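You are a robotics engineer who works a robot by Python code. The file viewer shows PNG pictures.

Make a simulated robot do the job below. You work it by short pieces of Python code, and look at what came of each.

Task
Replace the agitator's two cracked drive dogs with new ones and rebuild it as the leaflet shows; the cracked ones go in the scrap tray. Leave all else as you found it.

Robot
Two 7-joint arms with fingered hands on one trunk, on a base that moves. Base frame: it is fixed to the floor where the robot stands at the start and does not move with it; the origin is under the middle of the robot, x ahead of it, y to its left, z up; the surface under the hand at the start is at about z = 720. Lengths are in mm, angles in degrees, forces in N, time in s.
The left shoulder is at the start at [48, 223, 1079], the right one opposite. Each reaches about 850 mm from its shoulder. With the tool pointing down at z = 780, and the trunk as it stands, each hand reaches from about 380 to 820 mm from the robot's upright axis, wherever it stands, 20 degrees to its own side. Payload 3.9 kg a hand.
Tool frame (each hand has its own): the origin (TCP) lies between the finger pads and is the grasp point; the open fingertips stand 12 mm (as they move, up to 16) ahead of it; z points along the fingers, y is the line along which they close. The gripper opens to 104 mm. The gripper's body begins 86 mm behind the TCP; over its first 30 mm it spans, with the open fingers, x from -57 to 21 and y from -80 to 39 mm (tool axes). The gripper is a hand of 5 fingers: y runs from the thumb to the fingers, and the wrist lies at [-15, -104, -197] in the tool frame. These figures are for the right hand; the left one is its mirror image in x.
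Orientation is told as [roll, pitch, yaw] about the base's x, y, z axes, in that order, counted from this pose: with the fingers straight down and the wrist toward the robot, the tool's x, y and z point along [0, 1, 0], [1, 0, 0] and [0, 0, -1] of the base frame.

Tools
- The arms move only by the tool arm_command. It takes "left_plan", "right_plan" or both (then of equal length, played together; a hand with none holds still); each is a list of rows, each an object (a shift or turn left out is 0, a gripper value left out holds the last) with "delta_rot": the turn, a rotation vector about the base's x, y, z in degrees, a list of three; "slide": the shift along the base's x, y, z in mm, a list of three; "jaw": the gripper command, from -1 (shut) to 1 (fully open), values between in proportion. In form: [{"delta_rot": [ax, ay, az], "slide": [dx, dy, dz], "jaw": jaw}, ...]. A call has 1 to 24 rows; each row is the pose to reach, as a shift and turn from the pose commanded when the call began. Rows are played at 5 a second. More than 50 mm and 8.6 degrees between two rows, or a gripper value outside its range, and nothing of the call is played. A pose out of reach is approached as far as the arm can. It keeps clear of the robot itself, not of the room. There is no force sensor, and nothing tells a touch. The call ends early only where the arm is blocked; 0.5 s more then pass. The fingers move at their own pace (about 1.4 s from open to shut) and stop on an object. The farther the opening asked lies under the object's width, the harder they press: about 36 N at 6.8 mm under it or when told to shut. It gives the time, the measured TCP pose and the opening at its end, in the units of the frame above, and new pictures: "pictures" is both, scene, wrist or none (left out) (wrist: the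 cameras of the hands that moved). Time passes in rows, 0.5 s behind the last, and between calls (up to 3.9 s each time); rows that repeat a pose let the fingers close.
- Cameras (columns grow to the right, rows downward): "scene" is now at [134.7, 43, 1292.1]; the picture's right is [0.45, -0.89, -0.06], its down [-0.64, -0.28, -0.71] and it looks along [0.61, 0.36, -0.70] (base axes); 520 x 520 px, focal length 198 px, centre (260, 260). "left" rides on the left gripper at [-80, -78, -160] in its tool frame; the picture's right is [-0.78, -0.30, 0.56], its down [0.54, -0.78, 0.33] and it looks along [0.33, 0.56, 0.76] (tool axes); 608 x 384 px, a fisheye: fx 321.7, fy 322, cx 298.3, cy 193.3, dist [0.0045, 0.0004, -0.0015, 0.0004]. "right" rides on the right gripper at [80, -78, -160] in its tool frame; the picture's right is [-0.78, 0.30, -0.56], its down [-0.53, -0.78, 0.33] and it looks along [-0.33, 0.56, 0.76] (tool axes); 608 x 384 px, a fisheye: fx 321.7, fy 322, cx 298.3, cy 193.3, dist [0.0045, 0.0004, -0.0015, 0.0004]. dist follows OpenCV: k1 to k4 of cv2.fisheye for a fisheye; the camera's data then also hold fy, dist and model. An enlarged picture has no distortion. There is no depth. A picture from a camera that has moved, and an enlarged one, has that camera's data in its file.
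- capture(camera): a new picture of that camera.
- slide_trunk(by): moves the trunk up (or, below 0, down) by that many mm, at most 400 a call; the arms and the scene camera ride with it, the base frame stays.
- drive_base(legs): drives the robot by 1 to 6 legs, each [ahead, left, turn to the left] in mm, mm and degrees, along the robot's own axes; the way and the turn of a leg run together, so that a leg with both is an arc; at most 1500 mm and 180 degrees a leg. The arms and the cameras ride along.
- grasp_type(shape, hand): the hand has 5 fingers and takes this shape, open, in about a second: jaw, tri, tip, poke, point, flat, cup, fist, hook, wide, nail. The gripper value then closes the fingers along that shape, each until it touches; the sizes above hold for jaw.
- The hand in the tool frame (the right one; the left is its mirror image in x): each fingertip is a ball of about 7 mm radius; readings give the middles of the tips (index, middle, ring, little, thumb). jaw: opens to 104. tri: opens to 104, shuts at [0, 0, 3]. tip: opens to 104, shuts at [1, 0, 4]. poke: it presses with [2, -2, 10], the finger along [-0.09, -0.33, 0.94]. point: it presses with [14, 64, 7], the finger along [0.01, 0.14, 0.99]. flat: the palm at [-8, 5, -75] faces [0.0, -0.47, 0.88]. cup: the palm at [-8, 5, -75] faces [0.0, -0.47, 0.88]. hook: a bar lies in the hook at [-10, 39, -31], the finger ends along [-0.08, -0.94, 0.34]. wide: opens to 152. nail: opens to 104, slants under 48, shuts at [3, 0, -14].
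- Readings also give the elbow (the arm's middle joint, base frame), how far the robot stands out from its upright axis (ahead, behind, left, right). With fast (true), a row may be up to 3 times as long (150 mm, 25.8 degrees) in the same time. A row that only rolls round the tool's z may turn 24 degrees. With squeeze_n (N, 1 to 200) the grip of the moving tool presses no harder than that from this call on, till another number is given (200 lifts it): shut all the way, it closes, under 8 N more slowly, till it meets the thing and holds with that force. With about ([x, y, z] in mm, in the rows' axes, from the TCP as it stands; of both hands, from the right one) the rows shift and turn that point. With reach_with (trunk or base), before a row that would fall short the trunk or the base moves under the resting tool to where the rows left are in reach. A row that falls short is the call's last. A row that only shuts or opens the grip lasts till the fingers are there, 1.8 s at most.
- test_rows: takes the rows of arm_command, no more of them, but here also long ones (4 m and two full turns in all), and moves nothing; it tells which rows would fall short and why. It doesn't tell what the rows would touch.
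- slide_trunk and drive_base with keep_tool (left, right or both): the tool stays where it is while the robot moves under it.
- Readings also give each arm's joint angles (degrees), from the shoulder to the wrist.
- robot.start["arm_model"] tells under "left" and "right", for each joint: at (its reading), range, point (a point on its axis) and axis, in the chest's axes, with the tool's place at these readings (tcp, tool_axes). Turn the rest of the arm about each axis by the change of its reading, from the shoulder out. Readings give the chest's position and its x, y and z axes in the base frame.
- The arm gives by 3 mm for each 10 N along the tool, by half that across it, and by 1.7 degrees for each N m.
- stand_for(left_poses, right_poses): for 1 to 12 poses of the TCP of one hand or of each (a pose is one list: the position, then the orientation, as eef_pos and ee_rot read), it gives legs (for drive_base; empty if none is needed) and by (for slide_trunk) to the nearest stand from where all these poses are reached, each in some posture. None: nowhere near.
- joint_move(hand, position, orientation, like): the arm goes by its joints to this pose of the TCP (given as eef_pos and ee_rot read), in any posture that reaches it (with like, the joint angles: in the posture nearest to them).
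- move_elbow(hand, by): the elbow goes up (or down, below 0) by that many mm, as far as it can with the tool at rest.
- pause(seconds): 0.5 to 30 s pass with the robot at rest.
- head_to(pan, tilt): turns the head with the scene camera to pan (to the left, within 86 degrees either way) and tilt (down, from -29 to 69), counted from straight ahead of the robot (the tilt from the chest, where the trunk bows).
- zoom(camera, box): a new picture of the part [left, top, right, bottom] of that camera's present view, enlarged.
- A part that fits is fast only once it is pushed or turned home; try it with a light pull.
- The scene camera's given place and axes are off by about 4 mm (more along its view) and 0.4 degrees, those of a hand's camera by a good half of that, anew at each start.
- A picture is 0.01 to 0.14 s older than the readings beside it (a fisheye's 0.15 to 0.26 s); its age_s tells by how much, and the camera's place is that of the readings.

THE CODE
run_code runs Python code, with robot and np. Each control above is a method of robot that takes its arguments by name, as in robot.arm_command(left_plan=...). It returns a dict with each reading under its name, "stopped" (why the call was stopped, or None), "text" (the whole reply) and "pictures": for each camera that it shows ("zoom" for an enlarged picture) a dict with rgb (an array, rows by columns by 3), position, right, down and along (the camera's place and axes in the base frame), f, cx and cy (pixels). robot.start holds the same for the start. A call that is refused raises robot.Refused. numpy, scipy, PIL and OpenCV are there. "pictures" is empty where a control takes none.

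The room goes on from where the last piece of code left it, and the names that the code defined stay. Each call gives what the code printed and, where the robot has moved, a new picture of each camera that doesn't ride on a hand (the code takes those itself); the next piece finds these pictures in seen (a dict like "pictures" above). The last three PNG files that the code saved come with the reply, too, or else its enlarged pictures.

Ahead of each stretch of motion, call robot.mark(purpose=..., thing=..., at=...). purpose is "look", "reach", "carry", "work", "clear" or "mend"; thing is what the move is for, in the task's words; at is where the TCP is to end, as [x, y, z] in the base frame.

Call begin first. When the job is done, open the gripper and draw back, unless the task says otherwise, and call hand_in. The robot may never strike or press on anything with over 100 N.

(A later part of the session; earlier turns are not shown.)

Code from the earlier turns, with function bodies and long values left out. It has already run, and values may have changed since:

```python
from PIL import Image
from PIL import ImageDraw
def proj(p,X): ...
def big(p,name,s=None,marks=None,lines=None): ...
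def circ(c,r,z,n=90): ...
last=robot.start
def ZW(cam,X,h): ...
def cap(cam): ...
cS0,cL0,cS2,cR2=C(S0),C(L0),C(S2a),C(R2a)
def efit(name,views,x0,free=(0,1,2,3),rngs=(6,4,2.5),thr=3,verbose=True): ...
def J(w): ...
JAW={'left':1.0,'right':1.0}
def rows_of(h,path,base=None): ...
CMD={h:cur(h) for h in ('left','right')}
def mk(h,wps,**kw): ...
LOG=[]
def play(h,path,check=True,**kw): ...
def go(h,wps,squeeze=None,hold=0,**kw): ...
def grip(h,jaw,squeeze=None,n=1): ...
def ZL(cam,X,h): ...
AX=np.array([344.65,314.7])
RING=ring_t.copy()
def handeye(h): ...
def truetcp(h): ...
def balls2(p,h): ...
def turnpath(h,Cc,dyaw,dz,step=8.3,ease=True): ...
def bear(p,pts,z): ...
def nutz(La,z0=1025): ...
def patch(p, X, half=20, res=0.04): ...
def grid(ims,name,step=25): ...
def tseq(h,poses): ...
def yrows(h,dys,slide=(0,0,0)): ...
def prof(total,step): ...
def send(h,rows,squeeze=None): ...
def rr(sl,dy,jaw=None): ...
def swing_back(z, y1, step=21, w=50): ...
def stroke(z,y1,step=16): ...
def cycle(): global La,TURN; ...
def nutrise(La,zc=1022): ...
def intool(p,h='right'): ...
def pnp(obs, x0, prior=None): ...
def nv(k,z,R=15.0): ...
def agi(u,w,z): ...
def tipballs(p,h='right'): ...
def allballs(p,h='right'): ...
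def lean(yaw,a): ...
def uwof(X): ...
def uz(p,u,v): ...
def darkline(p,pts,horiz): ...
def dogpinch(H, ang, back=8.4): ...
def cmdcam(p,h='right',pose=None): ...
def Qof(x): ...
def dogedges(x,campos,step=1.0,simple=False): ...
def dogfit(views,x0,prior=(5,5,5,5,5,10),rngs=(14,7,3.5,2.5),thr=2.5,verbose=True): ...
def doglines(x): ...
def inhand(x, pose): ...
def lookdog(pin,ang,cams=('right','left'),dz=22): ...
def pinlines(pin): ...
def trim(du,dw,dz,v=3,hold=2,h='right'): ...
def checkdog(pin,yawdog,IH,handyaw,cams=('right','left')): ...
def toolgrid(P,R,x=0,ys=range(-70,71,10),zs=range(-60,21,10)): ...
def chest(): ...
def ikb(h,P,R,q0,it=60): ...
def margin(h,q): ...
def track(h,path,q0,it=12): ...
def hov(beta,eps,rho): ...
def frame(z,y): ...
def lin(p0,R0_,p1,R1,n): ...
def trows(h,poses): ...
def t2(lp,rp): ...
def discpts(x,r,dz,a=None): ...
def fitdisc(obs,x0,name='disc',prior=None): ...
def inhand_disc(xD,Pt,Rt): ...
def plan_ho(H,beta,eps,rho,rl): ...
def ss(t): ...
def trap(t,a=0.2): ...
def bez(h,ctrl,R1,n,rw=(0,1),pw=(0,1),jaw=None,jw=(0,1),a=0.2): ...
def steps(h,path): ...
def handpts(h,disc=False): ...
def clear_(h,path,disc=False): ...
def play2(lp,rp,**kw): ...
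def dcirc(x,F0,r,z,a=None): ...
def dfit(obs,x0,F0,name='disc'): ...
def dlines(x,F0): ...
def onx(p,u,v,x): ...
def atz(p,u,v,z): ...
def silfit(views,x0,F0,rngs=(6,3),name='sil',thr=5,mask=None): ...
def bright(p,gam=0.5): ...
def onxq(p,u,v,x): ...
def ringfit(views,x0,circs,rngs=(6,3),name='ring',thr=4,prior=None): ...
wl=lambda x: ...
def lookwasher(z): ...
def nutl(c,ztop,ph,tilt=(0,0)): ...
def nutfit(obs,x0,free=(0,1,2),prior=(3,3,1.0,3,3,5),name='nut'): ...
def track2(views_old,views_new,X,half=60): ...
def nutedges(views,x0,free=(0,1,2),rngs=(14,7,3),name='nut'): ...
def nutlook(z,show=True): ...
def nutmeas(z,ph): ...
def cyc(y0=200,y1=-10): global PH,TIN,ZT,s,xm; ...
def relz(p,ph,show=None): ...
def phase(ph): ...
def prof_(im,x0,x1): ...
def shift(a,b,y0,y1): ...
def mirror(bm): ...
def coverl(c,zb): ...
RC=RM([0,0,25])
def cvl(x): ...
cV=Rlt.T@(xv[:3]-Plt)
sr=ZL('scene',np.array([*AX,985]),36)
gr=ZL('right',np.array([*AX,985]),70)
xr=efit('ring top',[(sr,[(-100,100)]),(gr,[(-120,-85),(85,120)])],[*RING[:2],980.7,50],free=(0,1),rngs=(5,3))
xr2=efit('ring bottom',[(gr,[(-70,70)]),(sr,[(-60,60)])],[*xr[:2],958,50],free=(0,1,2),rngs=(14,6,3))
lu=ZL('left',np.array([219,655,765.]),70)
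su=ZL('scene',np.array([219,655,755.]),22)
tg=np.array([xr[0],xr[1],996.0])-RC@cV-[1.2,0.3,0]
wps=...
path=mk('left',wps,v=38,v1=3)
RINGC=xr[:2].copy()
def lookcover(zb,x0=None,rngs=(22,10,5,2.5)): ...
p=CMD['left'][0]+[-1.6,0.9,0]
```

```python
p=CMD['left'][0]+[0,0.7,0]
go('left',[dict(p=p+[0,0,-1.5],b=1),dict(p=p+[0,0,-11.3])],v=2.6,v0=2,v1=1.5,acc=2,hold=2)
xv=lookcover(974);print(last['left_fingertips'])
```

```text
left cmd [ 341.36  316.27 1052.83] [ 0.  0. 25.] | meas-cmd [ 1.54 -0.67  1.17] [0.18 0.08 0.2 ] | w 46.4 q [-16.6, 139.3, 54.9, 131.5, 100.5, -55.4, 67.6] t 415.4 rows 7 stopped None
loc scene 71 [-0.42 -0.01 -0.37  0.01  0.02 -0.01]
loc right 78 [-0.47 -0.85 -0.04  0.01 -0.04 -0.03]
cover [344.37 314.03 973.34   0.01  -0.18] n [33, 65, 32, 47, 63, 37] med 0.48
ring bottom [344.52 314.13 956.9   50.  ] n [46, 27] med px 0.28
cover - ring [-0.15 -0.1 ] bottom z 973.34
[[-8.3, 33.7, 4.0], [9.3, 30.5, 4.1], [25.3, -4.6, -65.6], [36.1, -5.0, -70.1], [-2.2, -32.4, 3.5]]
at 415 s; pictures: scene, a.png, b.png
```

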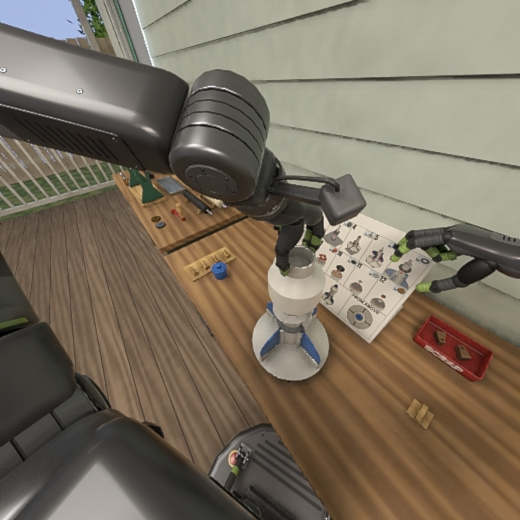

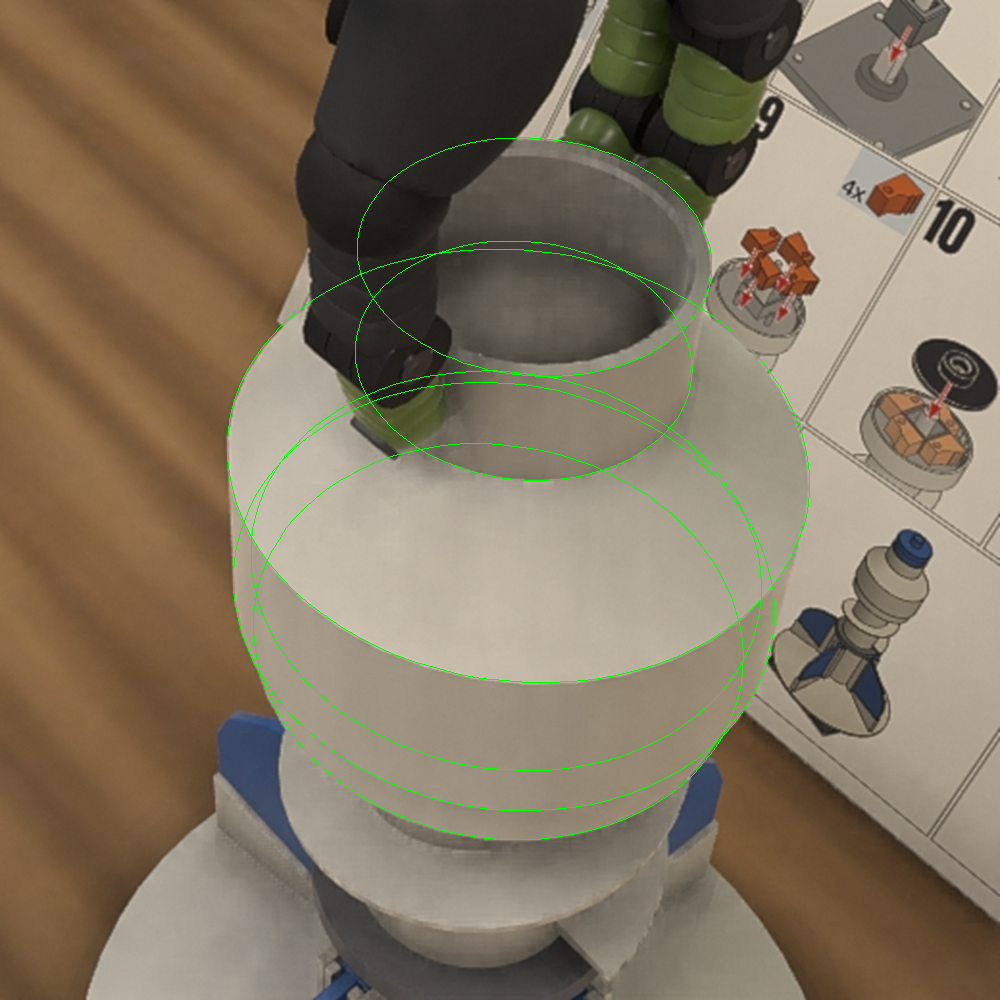

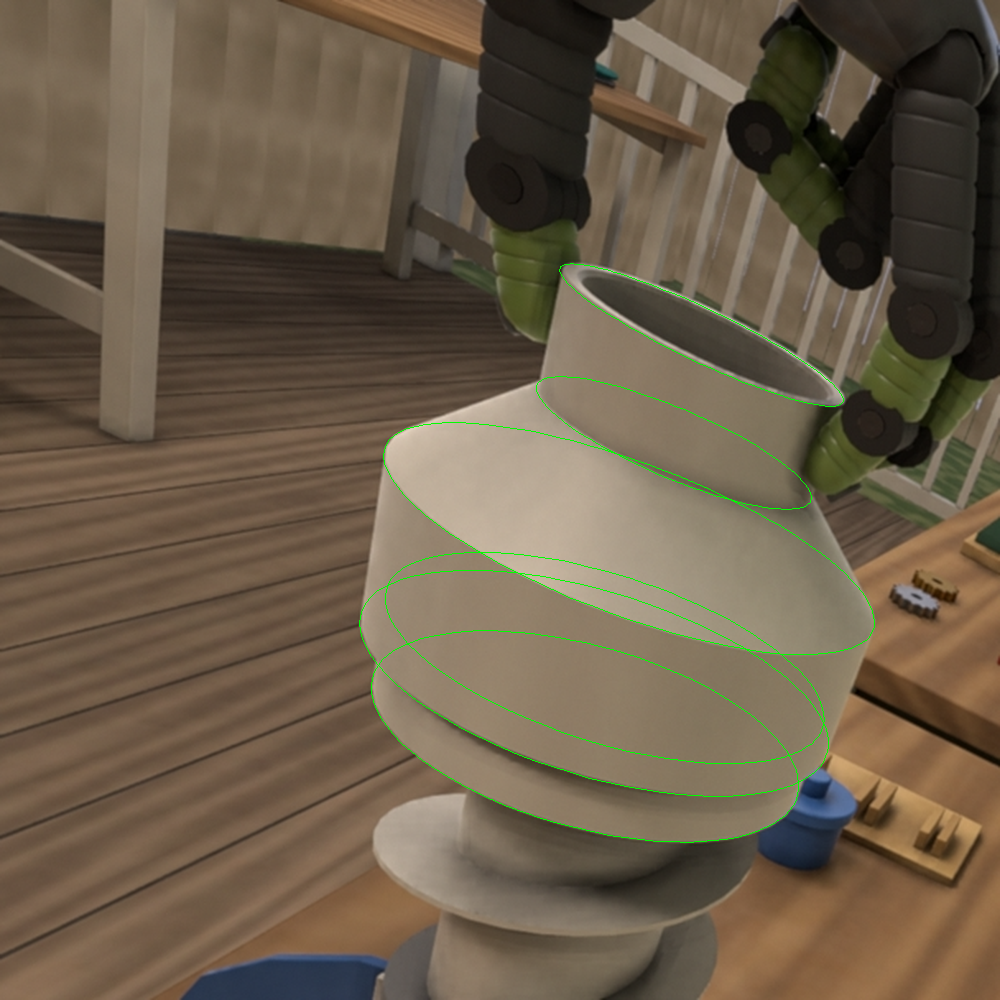

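```python
robot.mark(purpose='work',thing='cover (press home)',at=[344.4,314.4,1050.0])
pN=CMD['left'][0].copy()
go('left',[dict(p=pN+[0,0,-4.0])],v=1.5,v0=1.5,v1=1.2,acc=2,hold=2)
xv2=lookcover(973,xv,rngs=(8,4,2.5));print(last['left_fingertips'])
```

```text
left cmd [ 341.36  316.27 1048.83] [ 0.  0. 25.] | meas-cmd [2.34 0.03 4.47] [ 0.27 -0.1   0.2 ] | w 46.6 q [-19.6, 138.0, 58.0, 131.4, 98.9, -57.9, 68.2] t 416.5 rows 5 stopped None
loc scene 71 [-0.3  -0.03 -0.46  0.01  0.01 -0.02]
loc right 78 [-0.11  1.15  0.19  0.04 -0.01  0.03]
cover [344.63 314.5  973.61   0.01  -0.17] n [24, 65, 35, 46, 63, 35] med 0.48
ring bottom [344.52 314.23 956.9   50.  ] n [46, 29] med px 0.41
cover - ring [0.11 0.28] bottom z 973.61
[[-9.5, 31.7, 3.9], [9.3, 30.5, 4.1], [25.3, -4.6, -65.6], [36.1, -5.0, -70.1], [-0.8, -33.2, 3.2]]
at 417 s; pictures: scene, a.png, b.png
```

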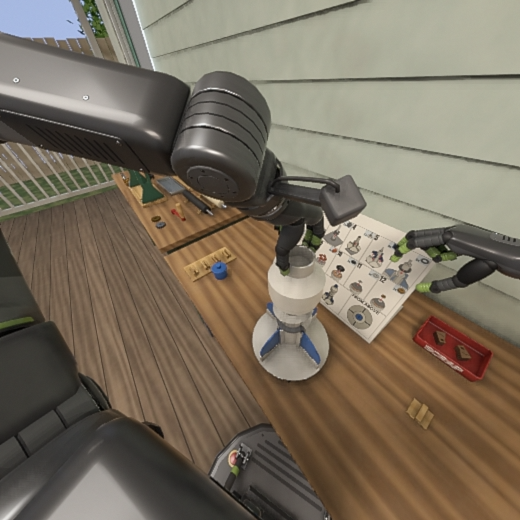

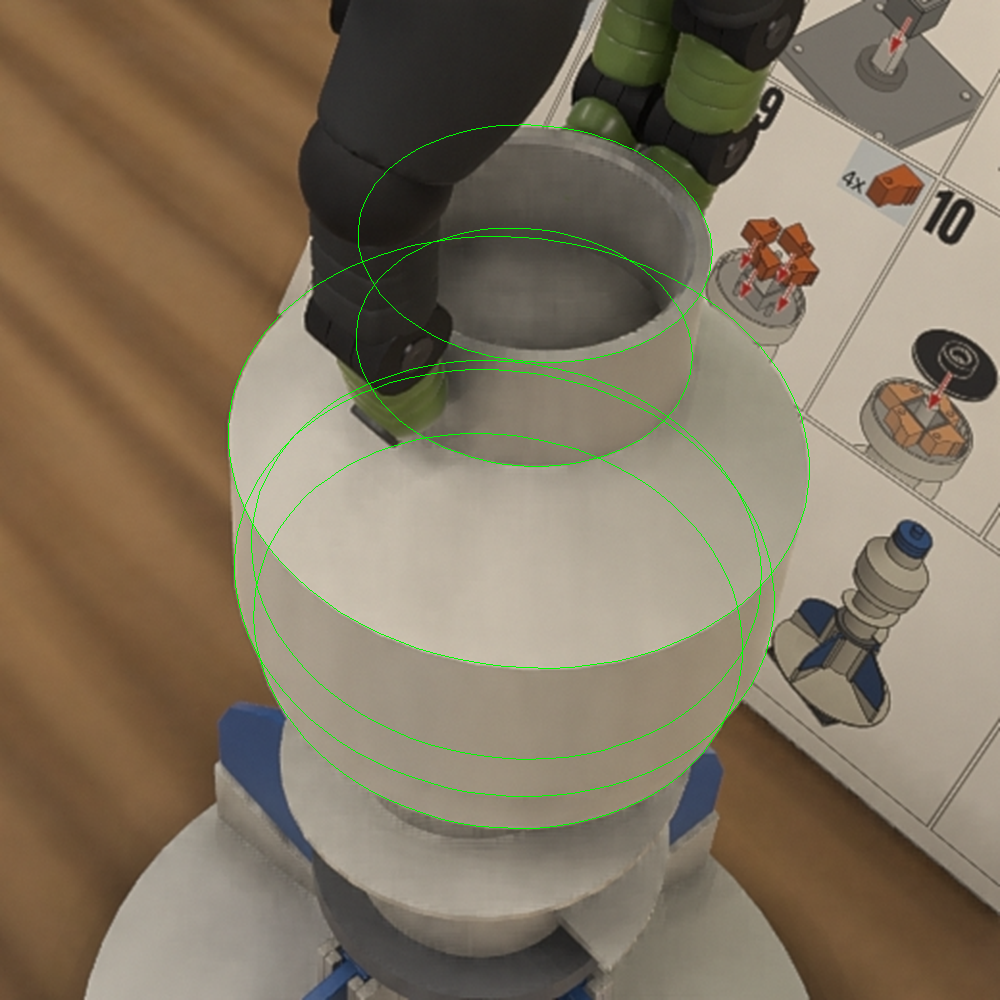

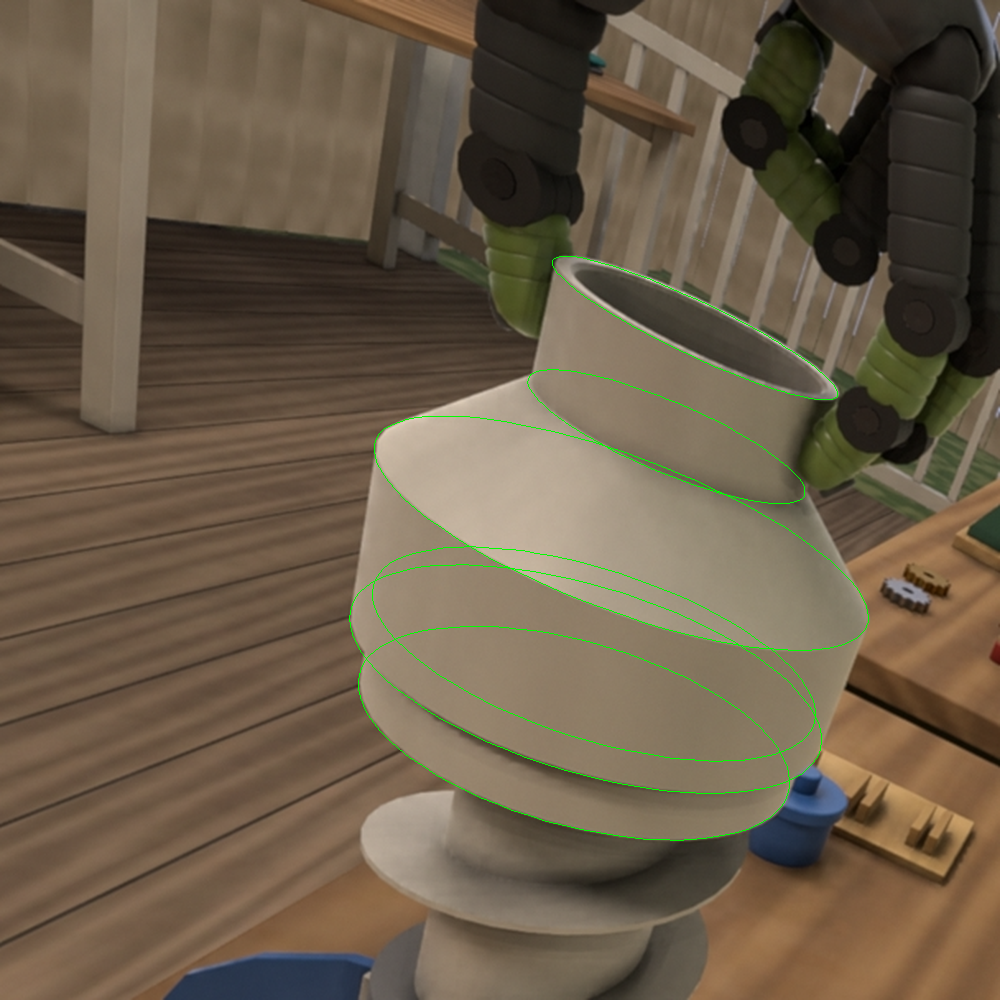

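```python
pics={k:v for k,v in globals().items() if isinstance(v,dict) and 'rgb' in v and 'position' in v}
rowsI=[]
for k,v in pics.items():
    uv=proj(v,np.array([*AX,1000.]))[0];H_,W_=v['rgb'].shape[:2]
    if 0<uv[0]<W_ and 0<uv[1]<H_ and (np.array([*AX,1000.])-v['position'])@v['along']>0: rowsI.append(k)
print(rowsI)
th=[]
for k in rowsI:
    im=Image.fromarray(pics[k]['rgb']).resize((160,160));ImageDraw.Draw(im).text((3,3),k,fill=(255,255,0));th.append(np.array(im))
while len(th)%8: th.append(np.zeros((160,160,3),np.uint8))
Image.fromarray(np.vstack([np.hstack(th[i:i+8]) for i in range(0,len(th),8)])).save('sheet.png')
print([(h,t,e.round(1).tolist()) for h,t,e,er in LOG[:14]])
```

```text
['S0', 'L0', 'S1', 'sc', 'lf', 'S2a', 'R2a', 'L2', 'cS0', 'cL0', 'cS2', 'cR2', 'La', 'Lb', 'LidRef', 'cSa', 'CoverRef', 'S3', 'R3', 'cS3', 'cR3', 'L4', 'S4', 'R4', 'NutRef', 'NutRefL', 'StudL', 'DiscRef', 'S5', 'L5', 'NRef', 'NUp', 'NUpL', 'S6', 'L6', 'scn', 'lc', 'g', 'pr', '_', 'RRef', 'S7', 'L7', 'pl', 'p_', 'l2', 'l3', 'l4', 'l5', 'sr', 'gr']
[('left', 33.9, [1.3, 0.1, -0.8]), ('left', 38.4, [0.1, 1.6, -0.2]), ('left', 40.6, [0.2, 1.7, -0.3]), ('left', 43.3, [2.4, 1.1, 0.2]), ('right', 44.2, [-0.5, -0.6, 0.0]), ('right', 48.8, [-1.0, -0.4, -0.2]), ('right', 49.9, [-0.9, -0.7, 0.3]), ('right', 51.7, [-1.2, -1.1, 0.3]), ('right', 54.5, [-2.3, -0.4, -0.3]), ('right', 57.6, [-1.1, -1.4, -1.1]), ('right', 58.3, [-0.6, -1.7, -4.6]), ('right', 59.8, [0.6, 1.5, -1.5]), ('right', 65.5, [0.3, -0.3, 0.6]), ('right', 69.3, [-1.1, 0.3, -1.1])]
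at 417 s; pictures: sheet.png
```

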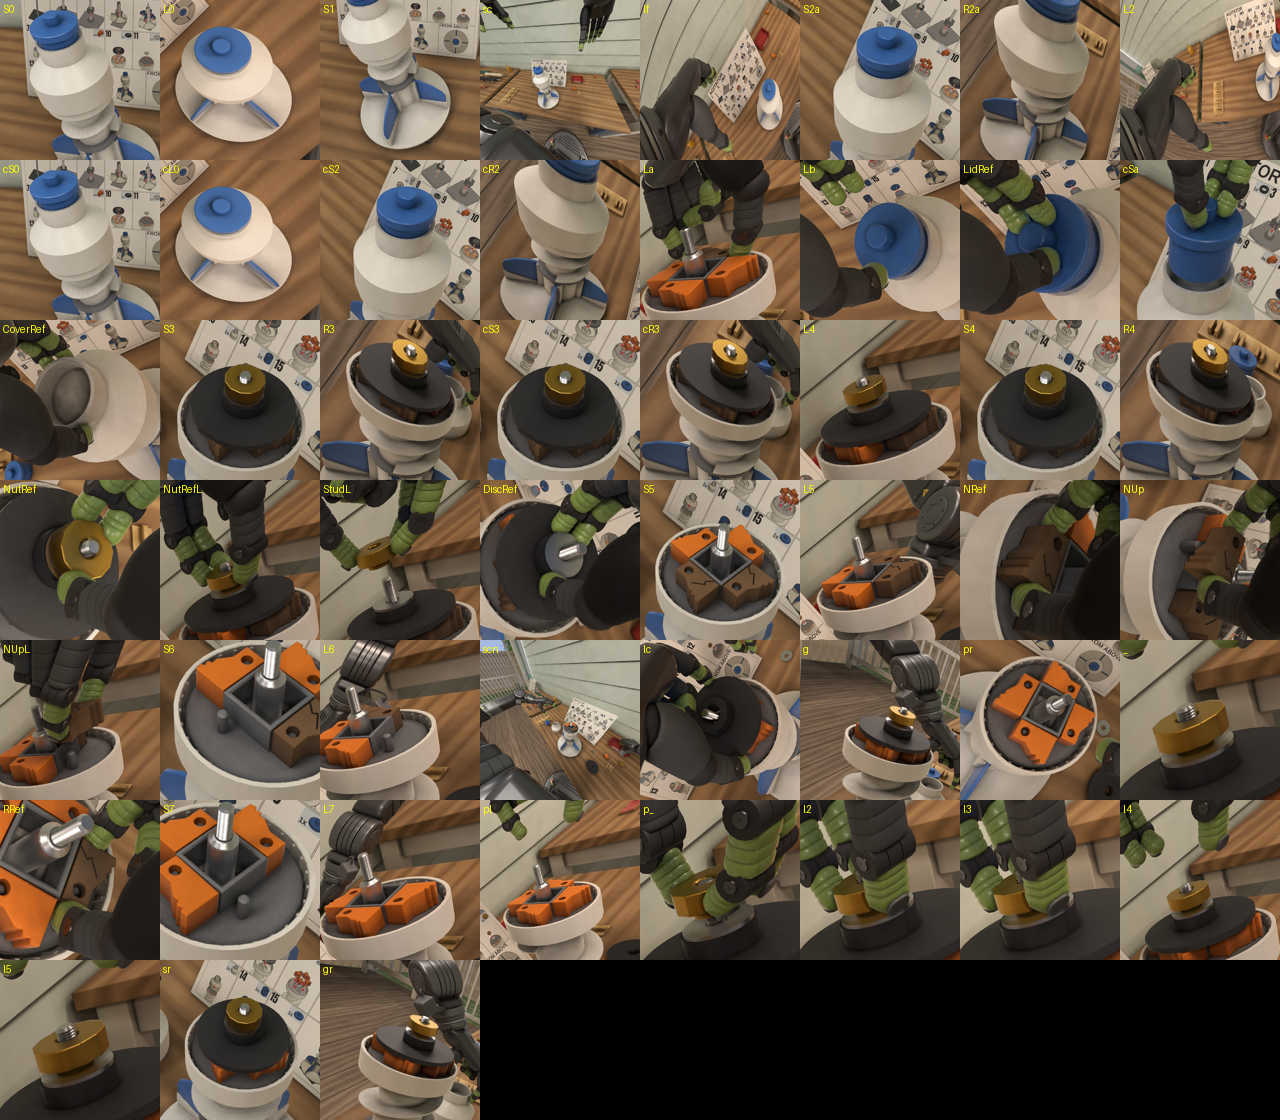

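```python
CV2=[(53.6,0,[(-80,80)]),(53.6,40.3,[(-100,100)]),(29.7,64.6,[(-60,60)])]
def cmpcover(s,g,tag):
    x=ringfit([s,g],np.r_[RINGC,973.3,0,0],CV2,rngs=(8,4,2.5),name=tag)
    rb=efit(' ring bottom',[(g,[(-80,80)])],[*x[:2],956.9,50],free=(2,),rngs=(8,4,2.5))
    cb=efit(' cover bottom',[(g,[(-80,80)])],[*x[:3],53.6],free=(2,),rngs=(5,3))
    sh=efit(' shoulder',[(s,[(-120,120)])],[*AX,1013.5,53.6],free=(2,),rngs=(6,3))
    print('  cover above ring bottom',(cb[2]-rb[2]).round(2));return x
x_o=cmpcover(cS2,cR2,'original')
s=ZL('scene',np.array([*AX,993]),50);g=ZL('right',np.array([*AX,993]),75)
x_n=cmpcover(s,g,'now')
big(cR2,'a.png',lines=cvl(x_o)+[circ(x_o,50,956.9)]);big(cS2,'b.png',lines=cvl(x_o))
```

```text
original [344.98 315.48 973.05  -0.05  -0.15] n [34, 65, 41, 43, 61, 40] med 0.48
 ring bottom [344.98 315.48 956.17  50.  ] n [52] med px 0.25
 cover bottom [344.98 315.48 973.49  53.6 ] n [50] med px 0.04
 shoulder [ 344.65  314.7  1013.92   53.6 ] n [79] med px 0.26
  cover above ring bottom 17.32
now [344.57 314.53 973.7    0.05  -0.14] n [24, 66, 36, 48, 61, 37] med 0.5
 ring bottom [344.57 314.53 956.86  50.  ] n [54] med px 0.25
 cover bottom [344.57 314.53 973.98  53.6 ] n [48] med px 0.24
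 shoulder [ 344.65  314.7  1013.04   53.6 ] n [79] med px 0.24
  cover above ring bottom 17.13
at 417 s; pictures: a.png, b.png
```

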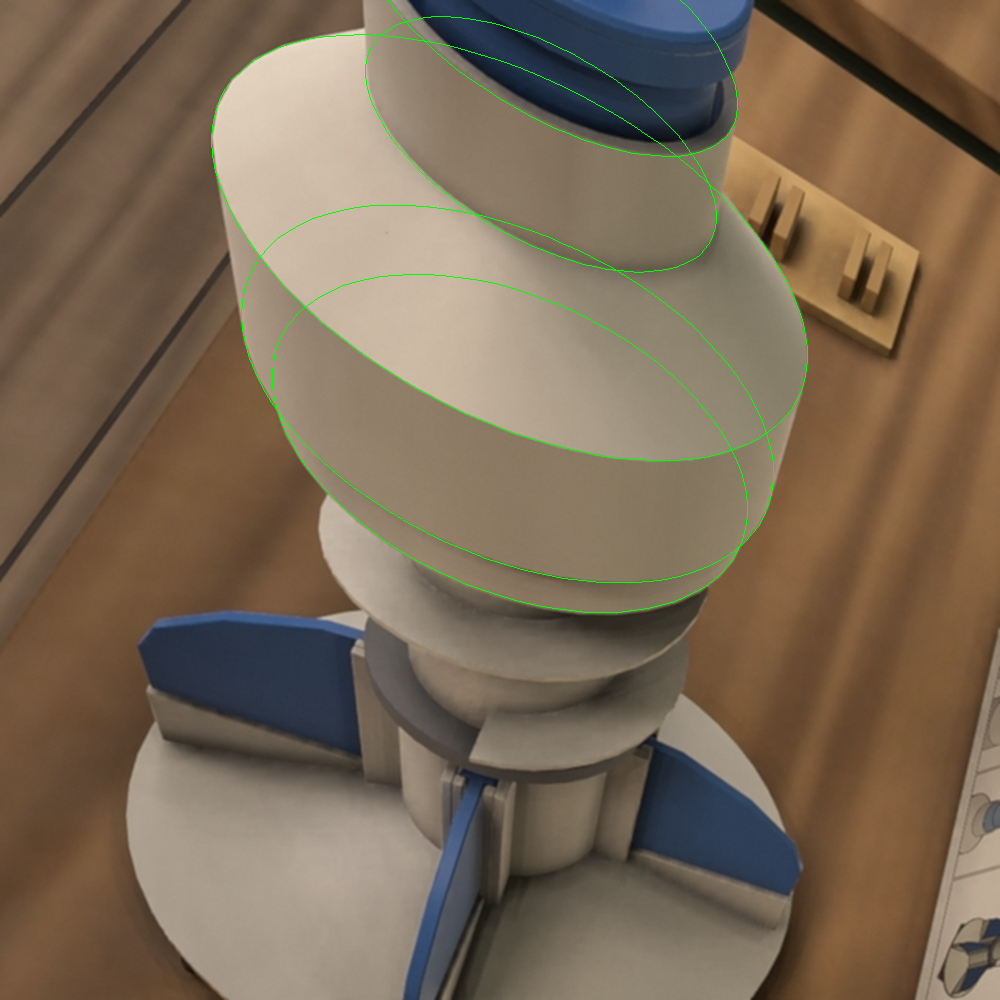

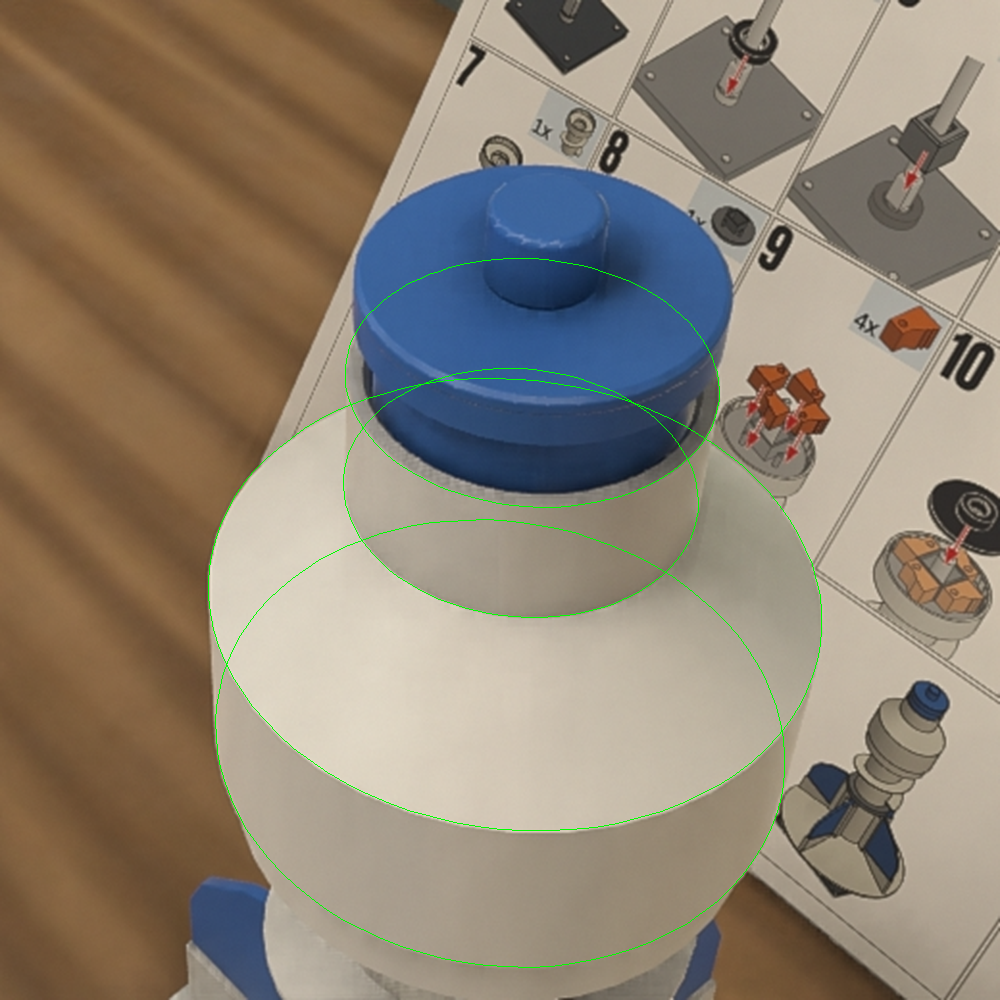

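```python
go('left',[dict(p=pN+[0,0,2.8])],v=2.5,v0=2.5,v1=1.5,acc=2,hold=2)
s=ZL('scene',np.array([*AX,993]),50);g=ZL('right',np.array([*AX,993]),75)
x_n=cmpcover(s,g,'pulled')
```

```text
left cmd [ 341.36  316.27 1055.63] [ 0.  0. 25.] | meas-cmd [ 0.54  2.03 -0.23] [0.1  0.27 0.1 ] | w 46.3 q [-19.2, 137.7, 58.1, 131.2, 99.7, -58.3, 67.5] t 417.6 rows 5 stopped None
loc scene 73 [-0.38  0.04 -0.38  0.01  0.02 -0.01]
loc right 78 [-0.6   1.27 -0.78  0.01 -0.04  0.01]
pulled [343.9  315.82 974.37   0.04  -0.2 ] n [29, 64, 34, 49, 62, 35] med 0.51
 ring bottom [343.9  315.82 957.54  50.  ] n [54] med px 0.0
 cover bottom [343.9  315.82 974.7   53.6 ] n [50] med px 0.22
 shoulder [ 344.65  314.7  1014.71   53.6 ] n [48] med px 1.76
  cover above ring bottom 17.16
at 418 s; pictures: scene, 2673_zoom.png, 2674_zoom.png, 2676_zoom.png
```

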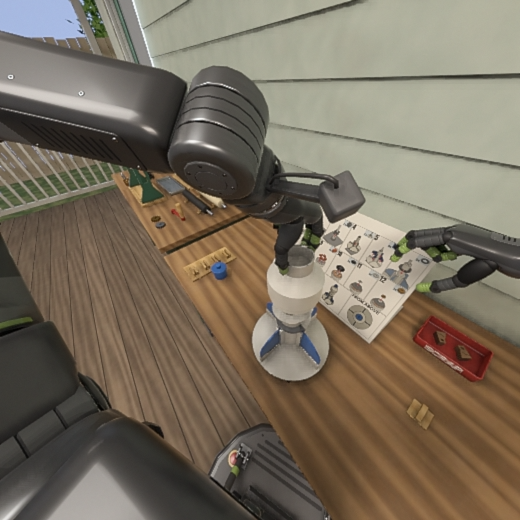

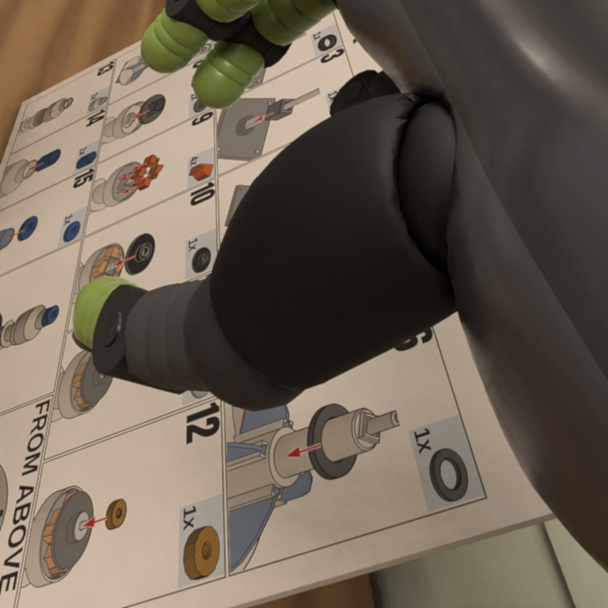

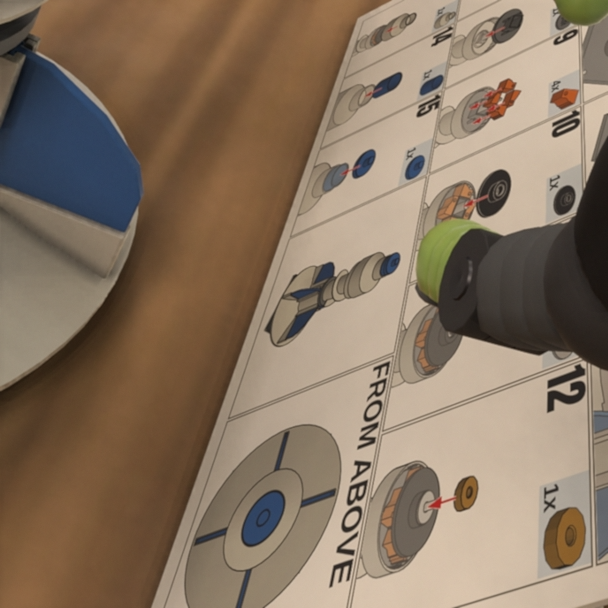

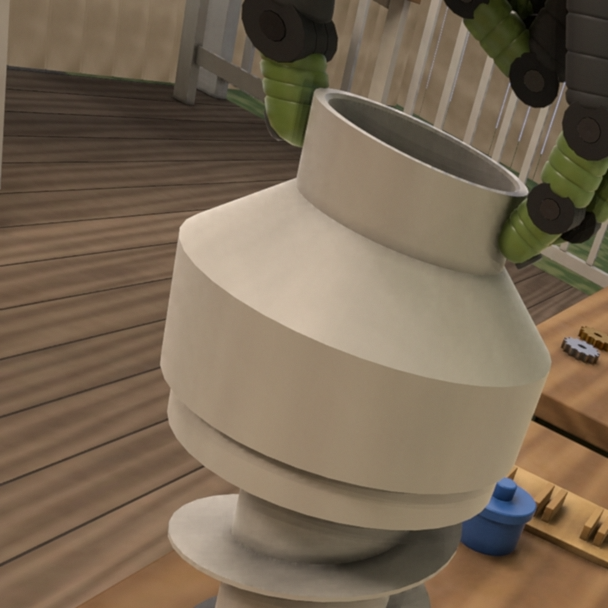

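```python
s=ZL('scene',np.array([219.7,657,750]),30)
g=ZL('right',np.array([219.7,657,750]),40)
L=[circ((219.7,657),26,721),circ((219.7,657),9.5,777.5),circ((219.7,657),29,764.3)]
big(s,'a.png',lines=L);big(g,'b.png',lines=L)
big(cap('scene'),'c.png')
```

```text
at 418 s; pictures: a.png, b.png, c.png
```

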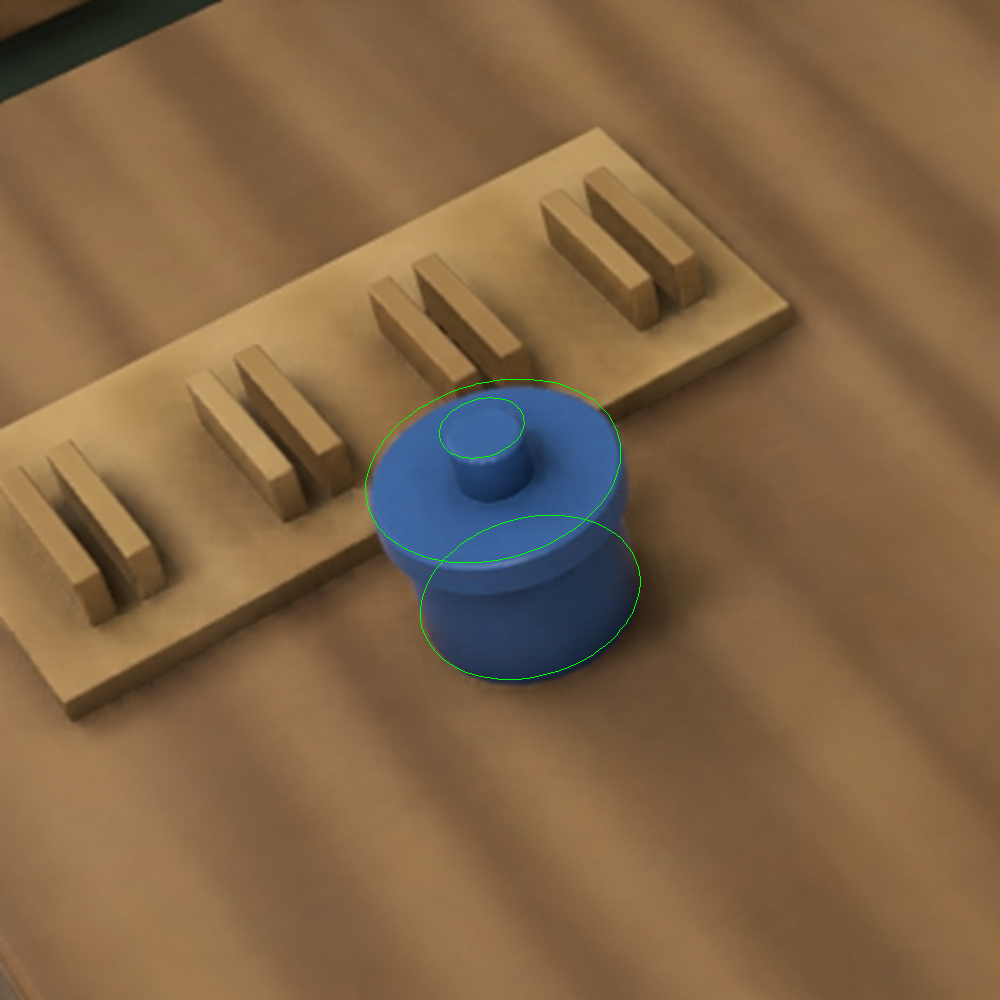

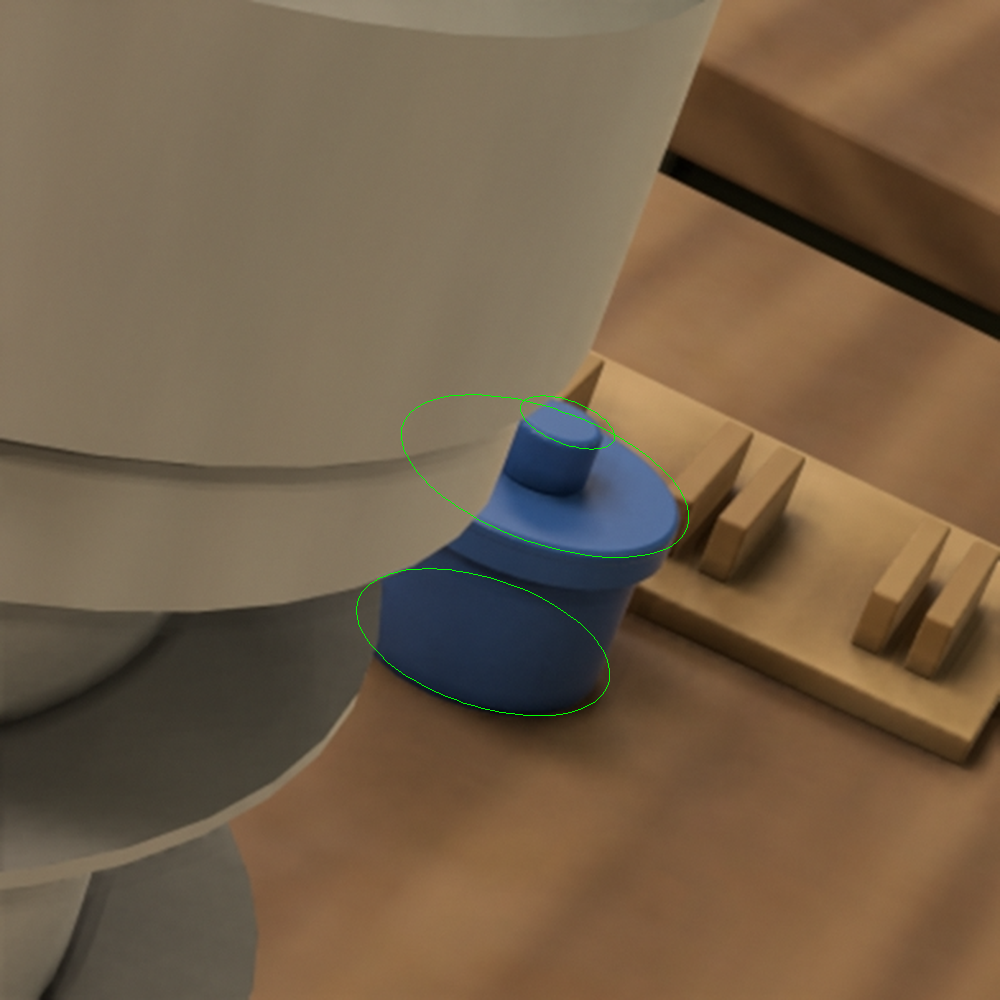

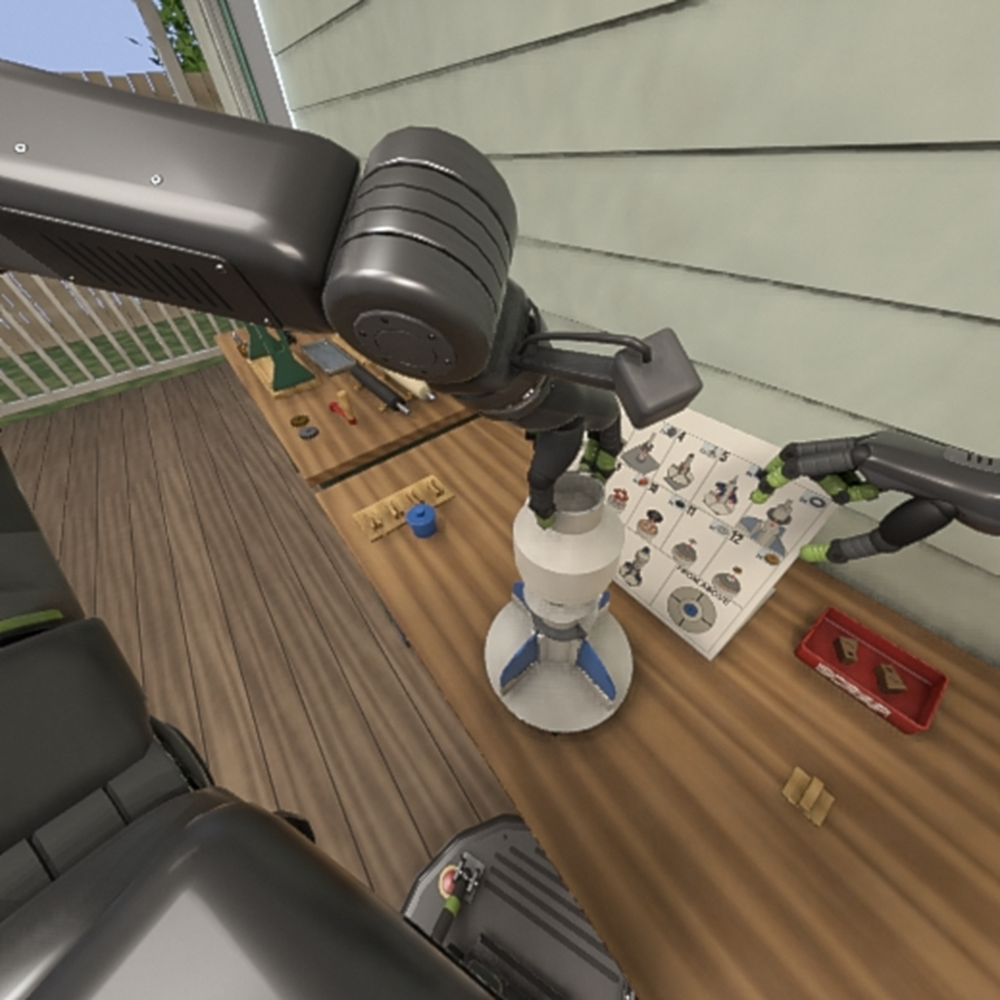

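```python
p0=pN+np.array([0,0,-0.5])
rel=[(p0,RC,-1.0),(p0,RC,-1.0)]
def sim(h,paths):
    b=CMD[h];j=JAW[h]
    for seg in paths:
        print(robot.test_rows(**{h+'_plan':rows_of(h,seg[:24],b)})['text'][:200])
old=(CMD['left'],JAW['left'])
CMD['left']=(p0,RC);JAW['left']=J(80)
pa=mk('left',[dict(p=np.array([341.4,316.3,1100.]),R=RC,jaw=J(80)),dict(p=np.array([290,480,1080.]),R=RC,jaw=J(60)),dict(p=np.array([219.5,657,900.]),R=RC,jaw=J(40)),dict(p=np.array([219.5,657,812.]),R=RC,jaw=J(40))],v=45)
CMD['left'],JAW['left']=old
print(len(pa))
for p,R,j in pa: print(p.round(1),round(j,2))
sim('left',[pa])
```

```text
15
[ 340.9  317.8 1069.7] 0.54
[ 335.6  334.7 1092.3] 0.5
[ 323.6  373.1 1093.1] 0.41
[ 311.   413.3 1088.2] 0.31
[ 298.3  453.1 1081.8] 0.22
[ 285.6  489.9 1065.3] 0.13
[ 273.8  520.6 1038.7] 0.07
[ 262.4  549.2 1009.6] 0.0
[251.  577.8 980.5] -0.06
[239.7 606.4 951.4] -0.12
[228.6 634.2 921.5] -0.18
[221.3 652.5 884.3] -0.22
[219.5 657.  848.1] -0.23
[219.5 657.  823.9] -0.23
[219.5 657.  812. ] -0.23
every row is in reach
left fingertips at the last pose, as now bent (base frame): [[255.0, 664.0, 809.0], [245.0, 679.0, 809.0], [207.0, 679.0, 878.0], [201.0, 689.0, 883.0], [191.0, 643.0, 810.0]]
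at 418 s; pictures: scene
```

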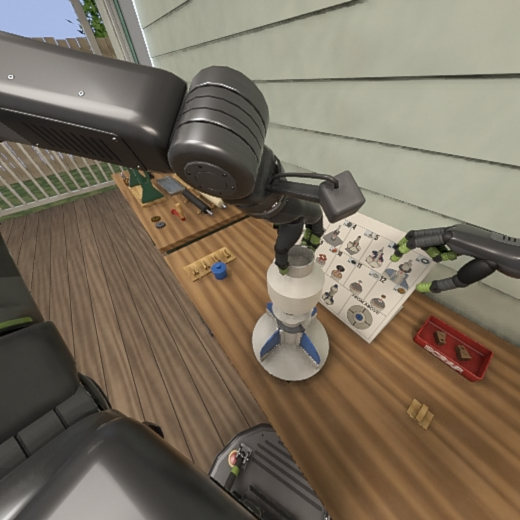

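```python
play('left',rel)
robot.mark(purpose='clear',thing='cover',at=[341.4,316.3,1095])
grip('left',J(80),n=1)
xc=lookcover(973.5,rngs=(5,3))
play('left',pa[:2])if False else None
```

```text
left cmd [ 341.36  316.27 1052.33] [ 0.  0. 25.] | meas-cmd [-0.16  2.23  2.97] [0.18 0.08 0.2 ] | w 46.3 q [-19.3, 137.7, 58.0, 131.4, 99.3, -58.1, 67.7] t 418.1 rows 2 stopped None
left cmd [ 341.36  316.27 1052.33] [ 0.  0. 25.] | meas-cmd [-0.36  2.03  2.97] [0.14 0.18 0.2 ] | w 82.5 q [-19.3, 137.7, 58.0, 131.3, 99.5, -58.1, 67.7] t 419.8 rows 0 stopped None
  tips [[-8.7, 48.1, 3.9], [9.0, 46.9, 4.2], [24.8, -7.2, -56.8], [36.5, -7.2, -63.5], [0.1, -47.5, 3.1]]
loc scene 73 [-0.49 -0.09 -0.45  0.02  0.02 -0.02]
loc right 78 [-0.72  1.07 -0.7   0.03 -0.03 -0.01]
cover [343.97 315.52 973.64   0.07  -0.2 ] n [30, 66, 37, 49, 62, 38] med 0.47
ring bottom [343.91 315.21 956.9   50.  ] n [47, 30] med px 0.48
cover - ring [0.06 0.31] bottom z 973.64
at 420 s; pictures: scene, a.png, b.png
```

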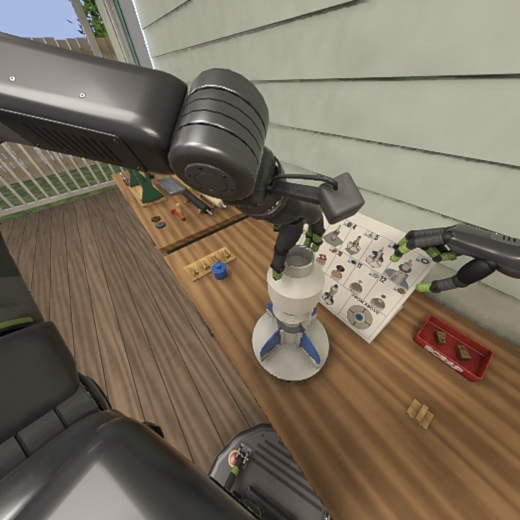

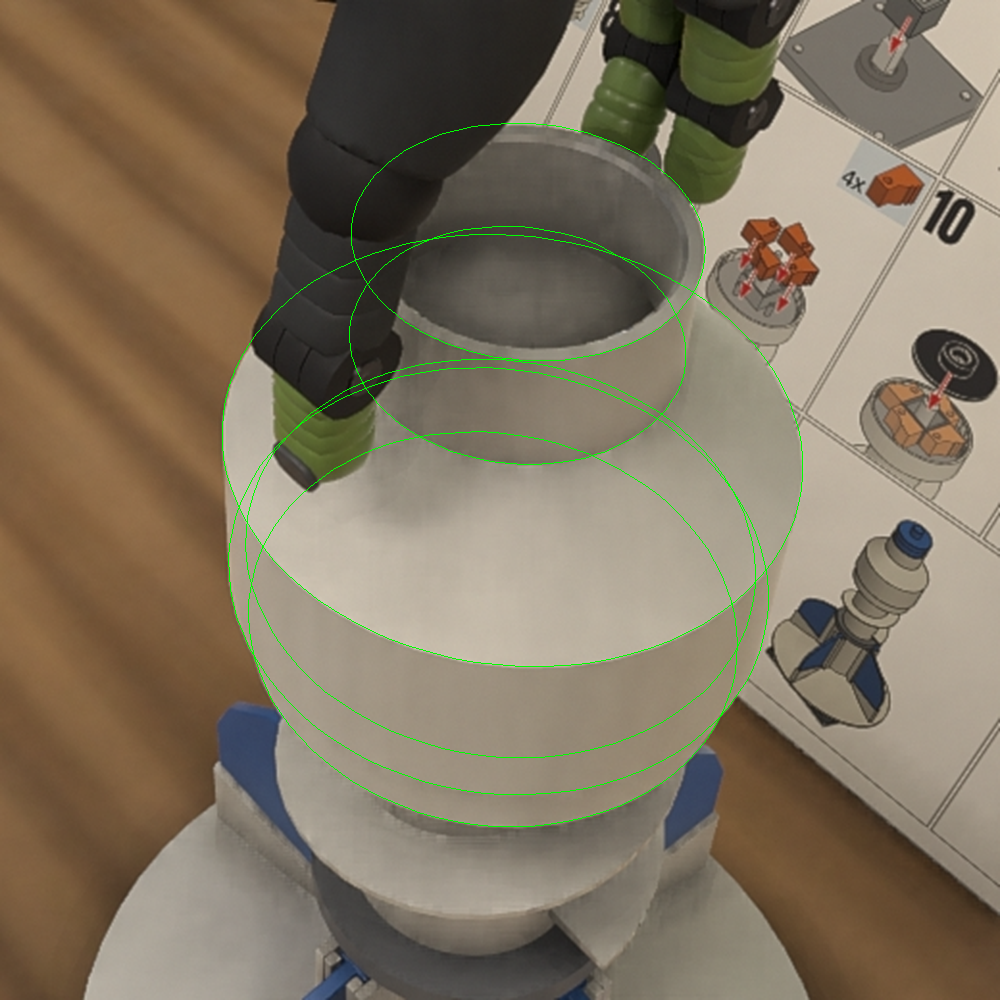

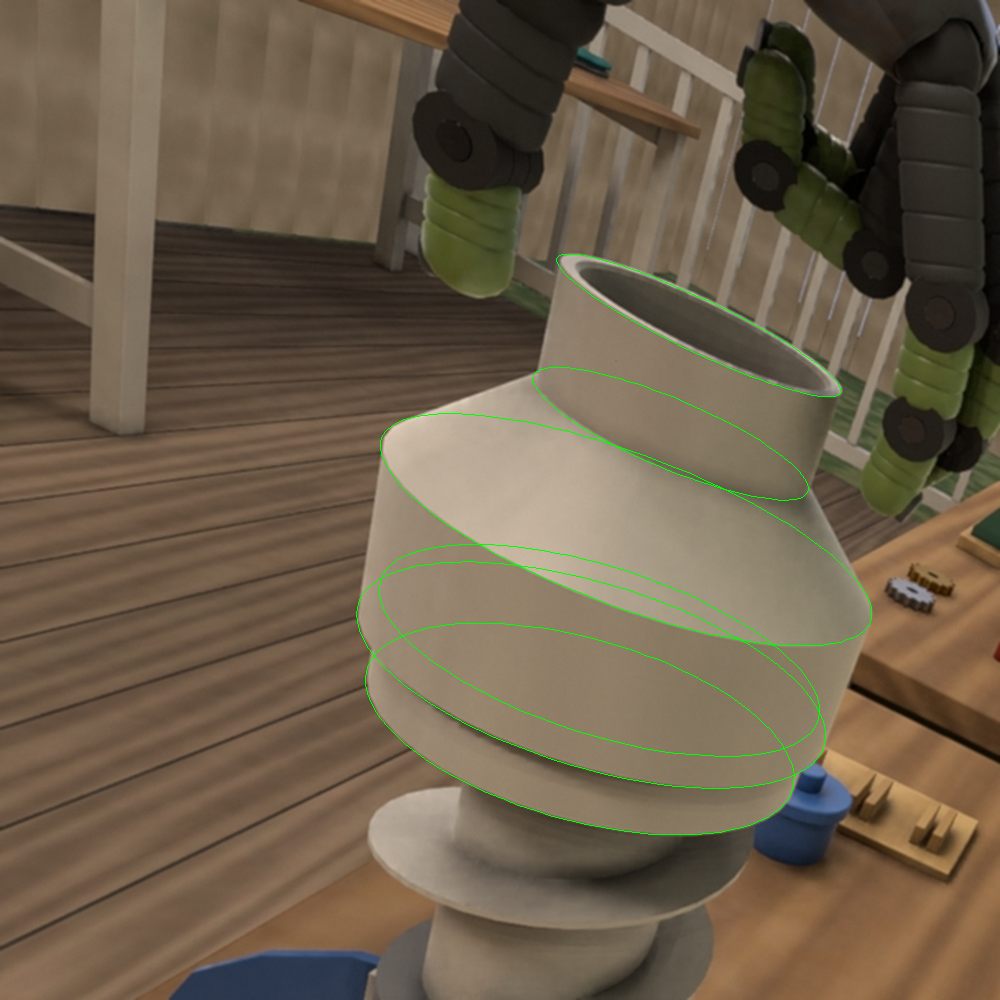

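```python
NECK=xc.copy()
robot.mark(purpose='reach',thing='cup with lid',at=[219.5,657,776])
pa=mk('left',[dict(p=np.array([341.4,316.3,1104.]),R=RC,jaw=J(80),b=35),dict(p=np.array([290,480,1080.]),R=RC,jaw=J(60)),dict(p=np.array([219.5,657,900.]),R=RC,jaw=J(40)),dict(p=np.array([219.5,657,806.]),R=RC,jaw=J(40))],v=45)
for p,R,j in pa[:4]: print(p.round(1),round(j,2))
play('left',pa+[pa[-1]])
print(last['left_fingertips'])
X=np.array([219.7,657,770])
s=ZL('scene',X,30);g=ZL('right',X,40);l=ZW('left',X,60)
L=[circ((219.7,657),26,721),circ((219.7,657),9.5,777.5),circ((219.7,657),29,764.3)]
big(s,'a.png',lines=L);big(g,'b.png',lines=L);big(l,'c.png',lines=L)
```

```text
[ 341.4  316.3 1070.4] 0.54
[ 337.5  328.6 1096.9] 0.51
[ 325.1  368.1 1096.4] 0.42
[ 312.3  409.1 1090.4] 0.32
left cmd [219.5 657.  806. ] [ 0.  0. 25.] | meas-cmd [2.2 1.7 0.5] [0.05 0.13 0.2 ] | w 41.0 q [-52.3, 106.4, 36.8, 92.5, 101.4, -29.4, -5.5] t 423.9 rows 16 stopped None
[[-8.6, 28.4, 3.3], [9.0, 27.2, 4.5], [25.1, -6.7, -54.5], [37.0, -7.8, -61.4], [-0.1, -28.0, 3.3]]
loc scene 103 [-0.01  0.02 -0.15 -0.01 -0.   -0.01]
loc right 78 [-1.13  0.55 -0.06  0.   -0.07  0.06]
at 424 s; pictures: scene, a.png, b.png, c.png
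```

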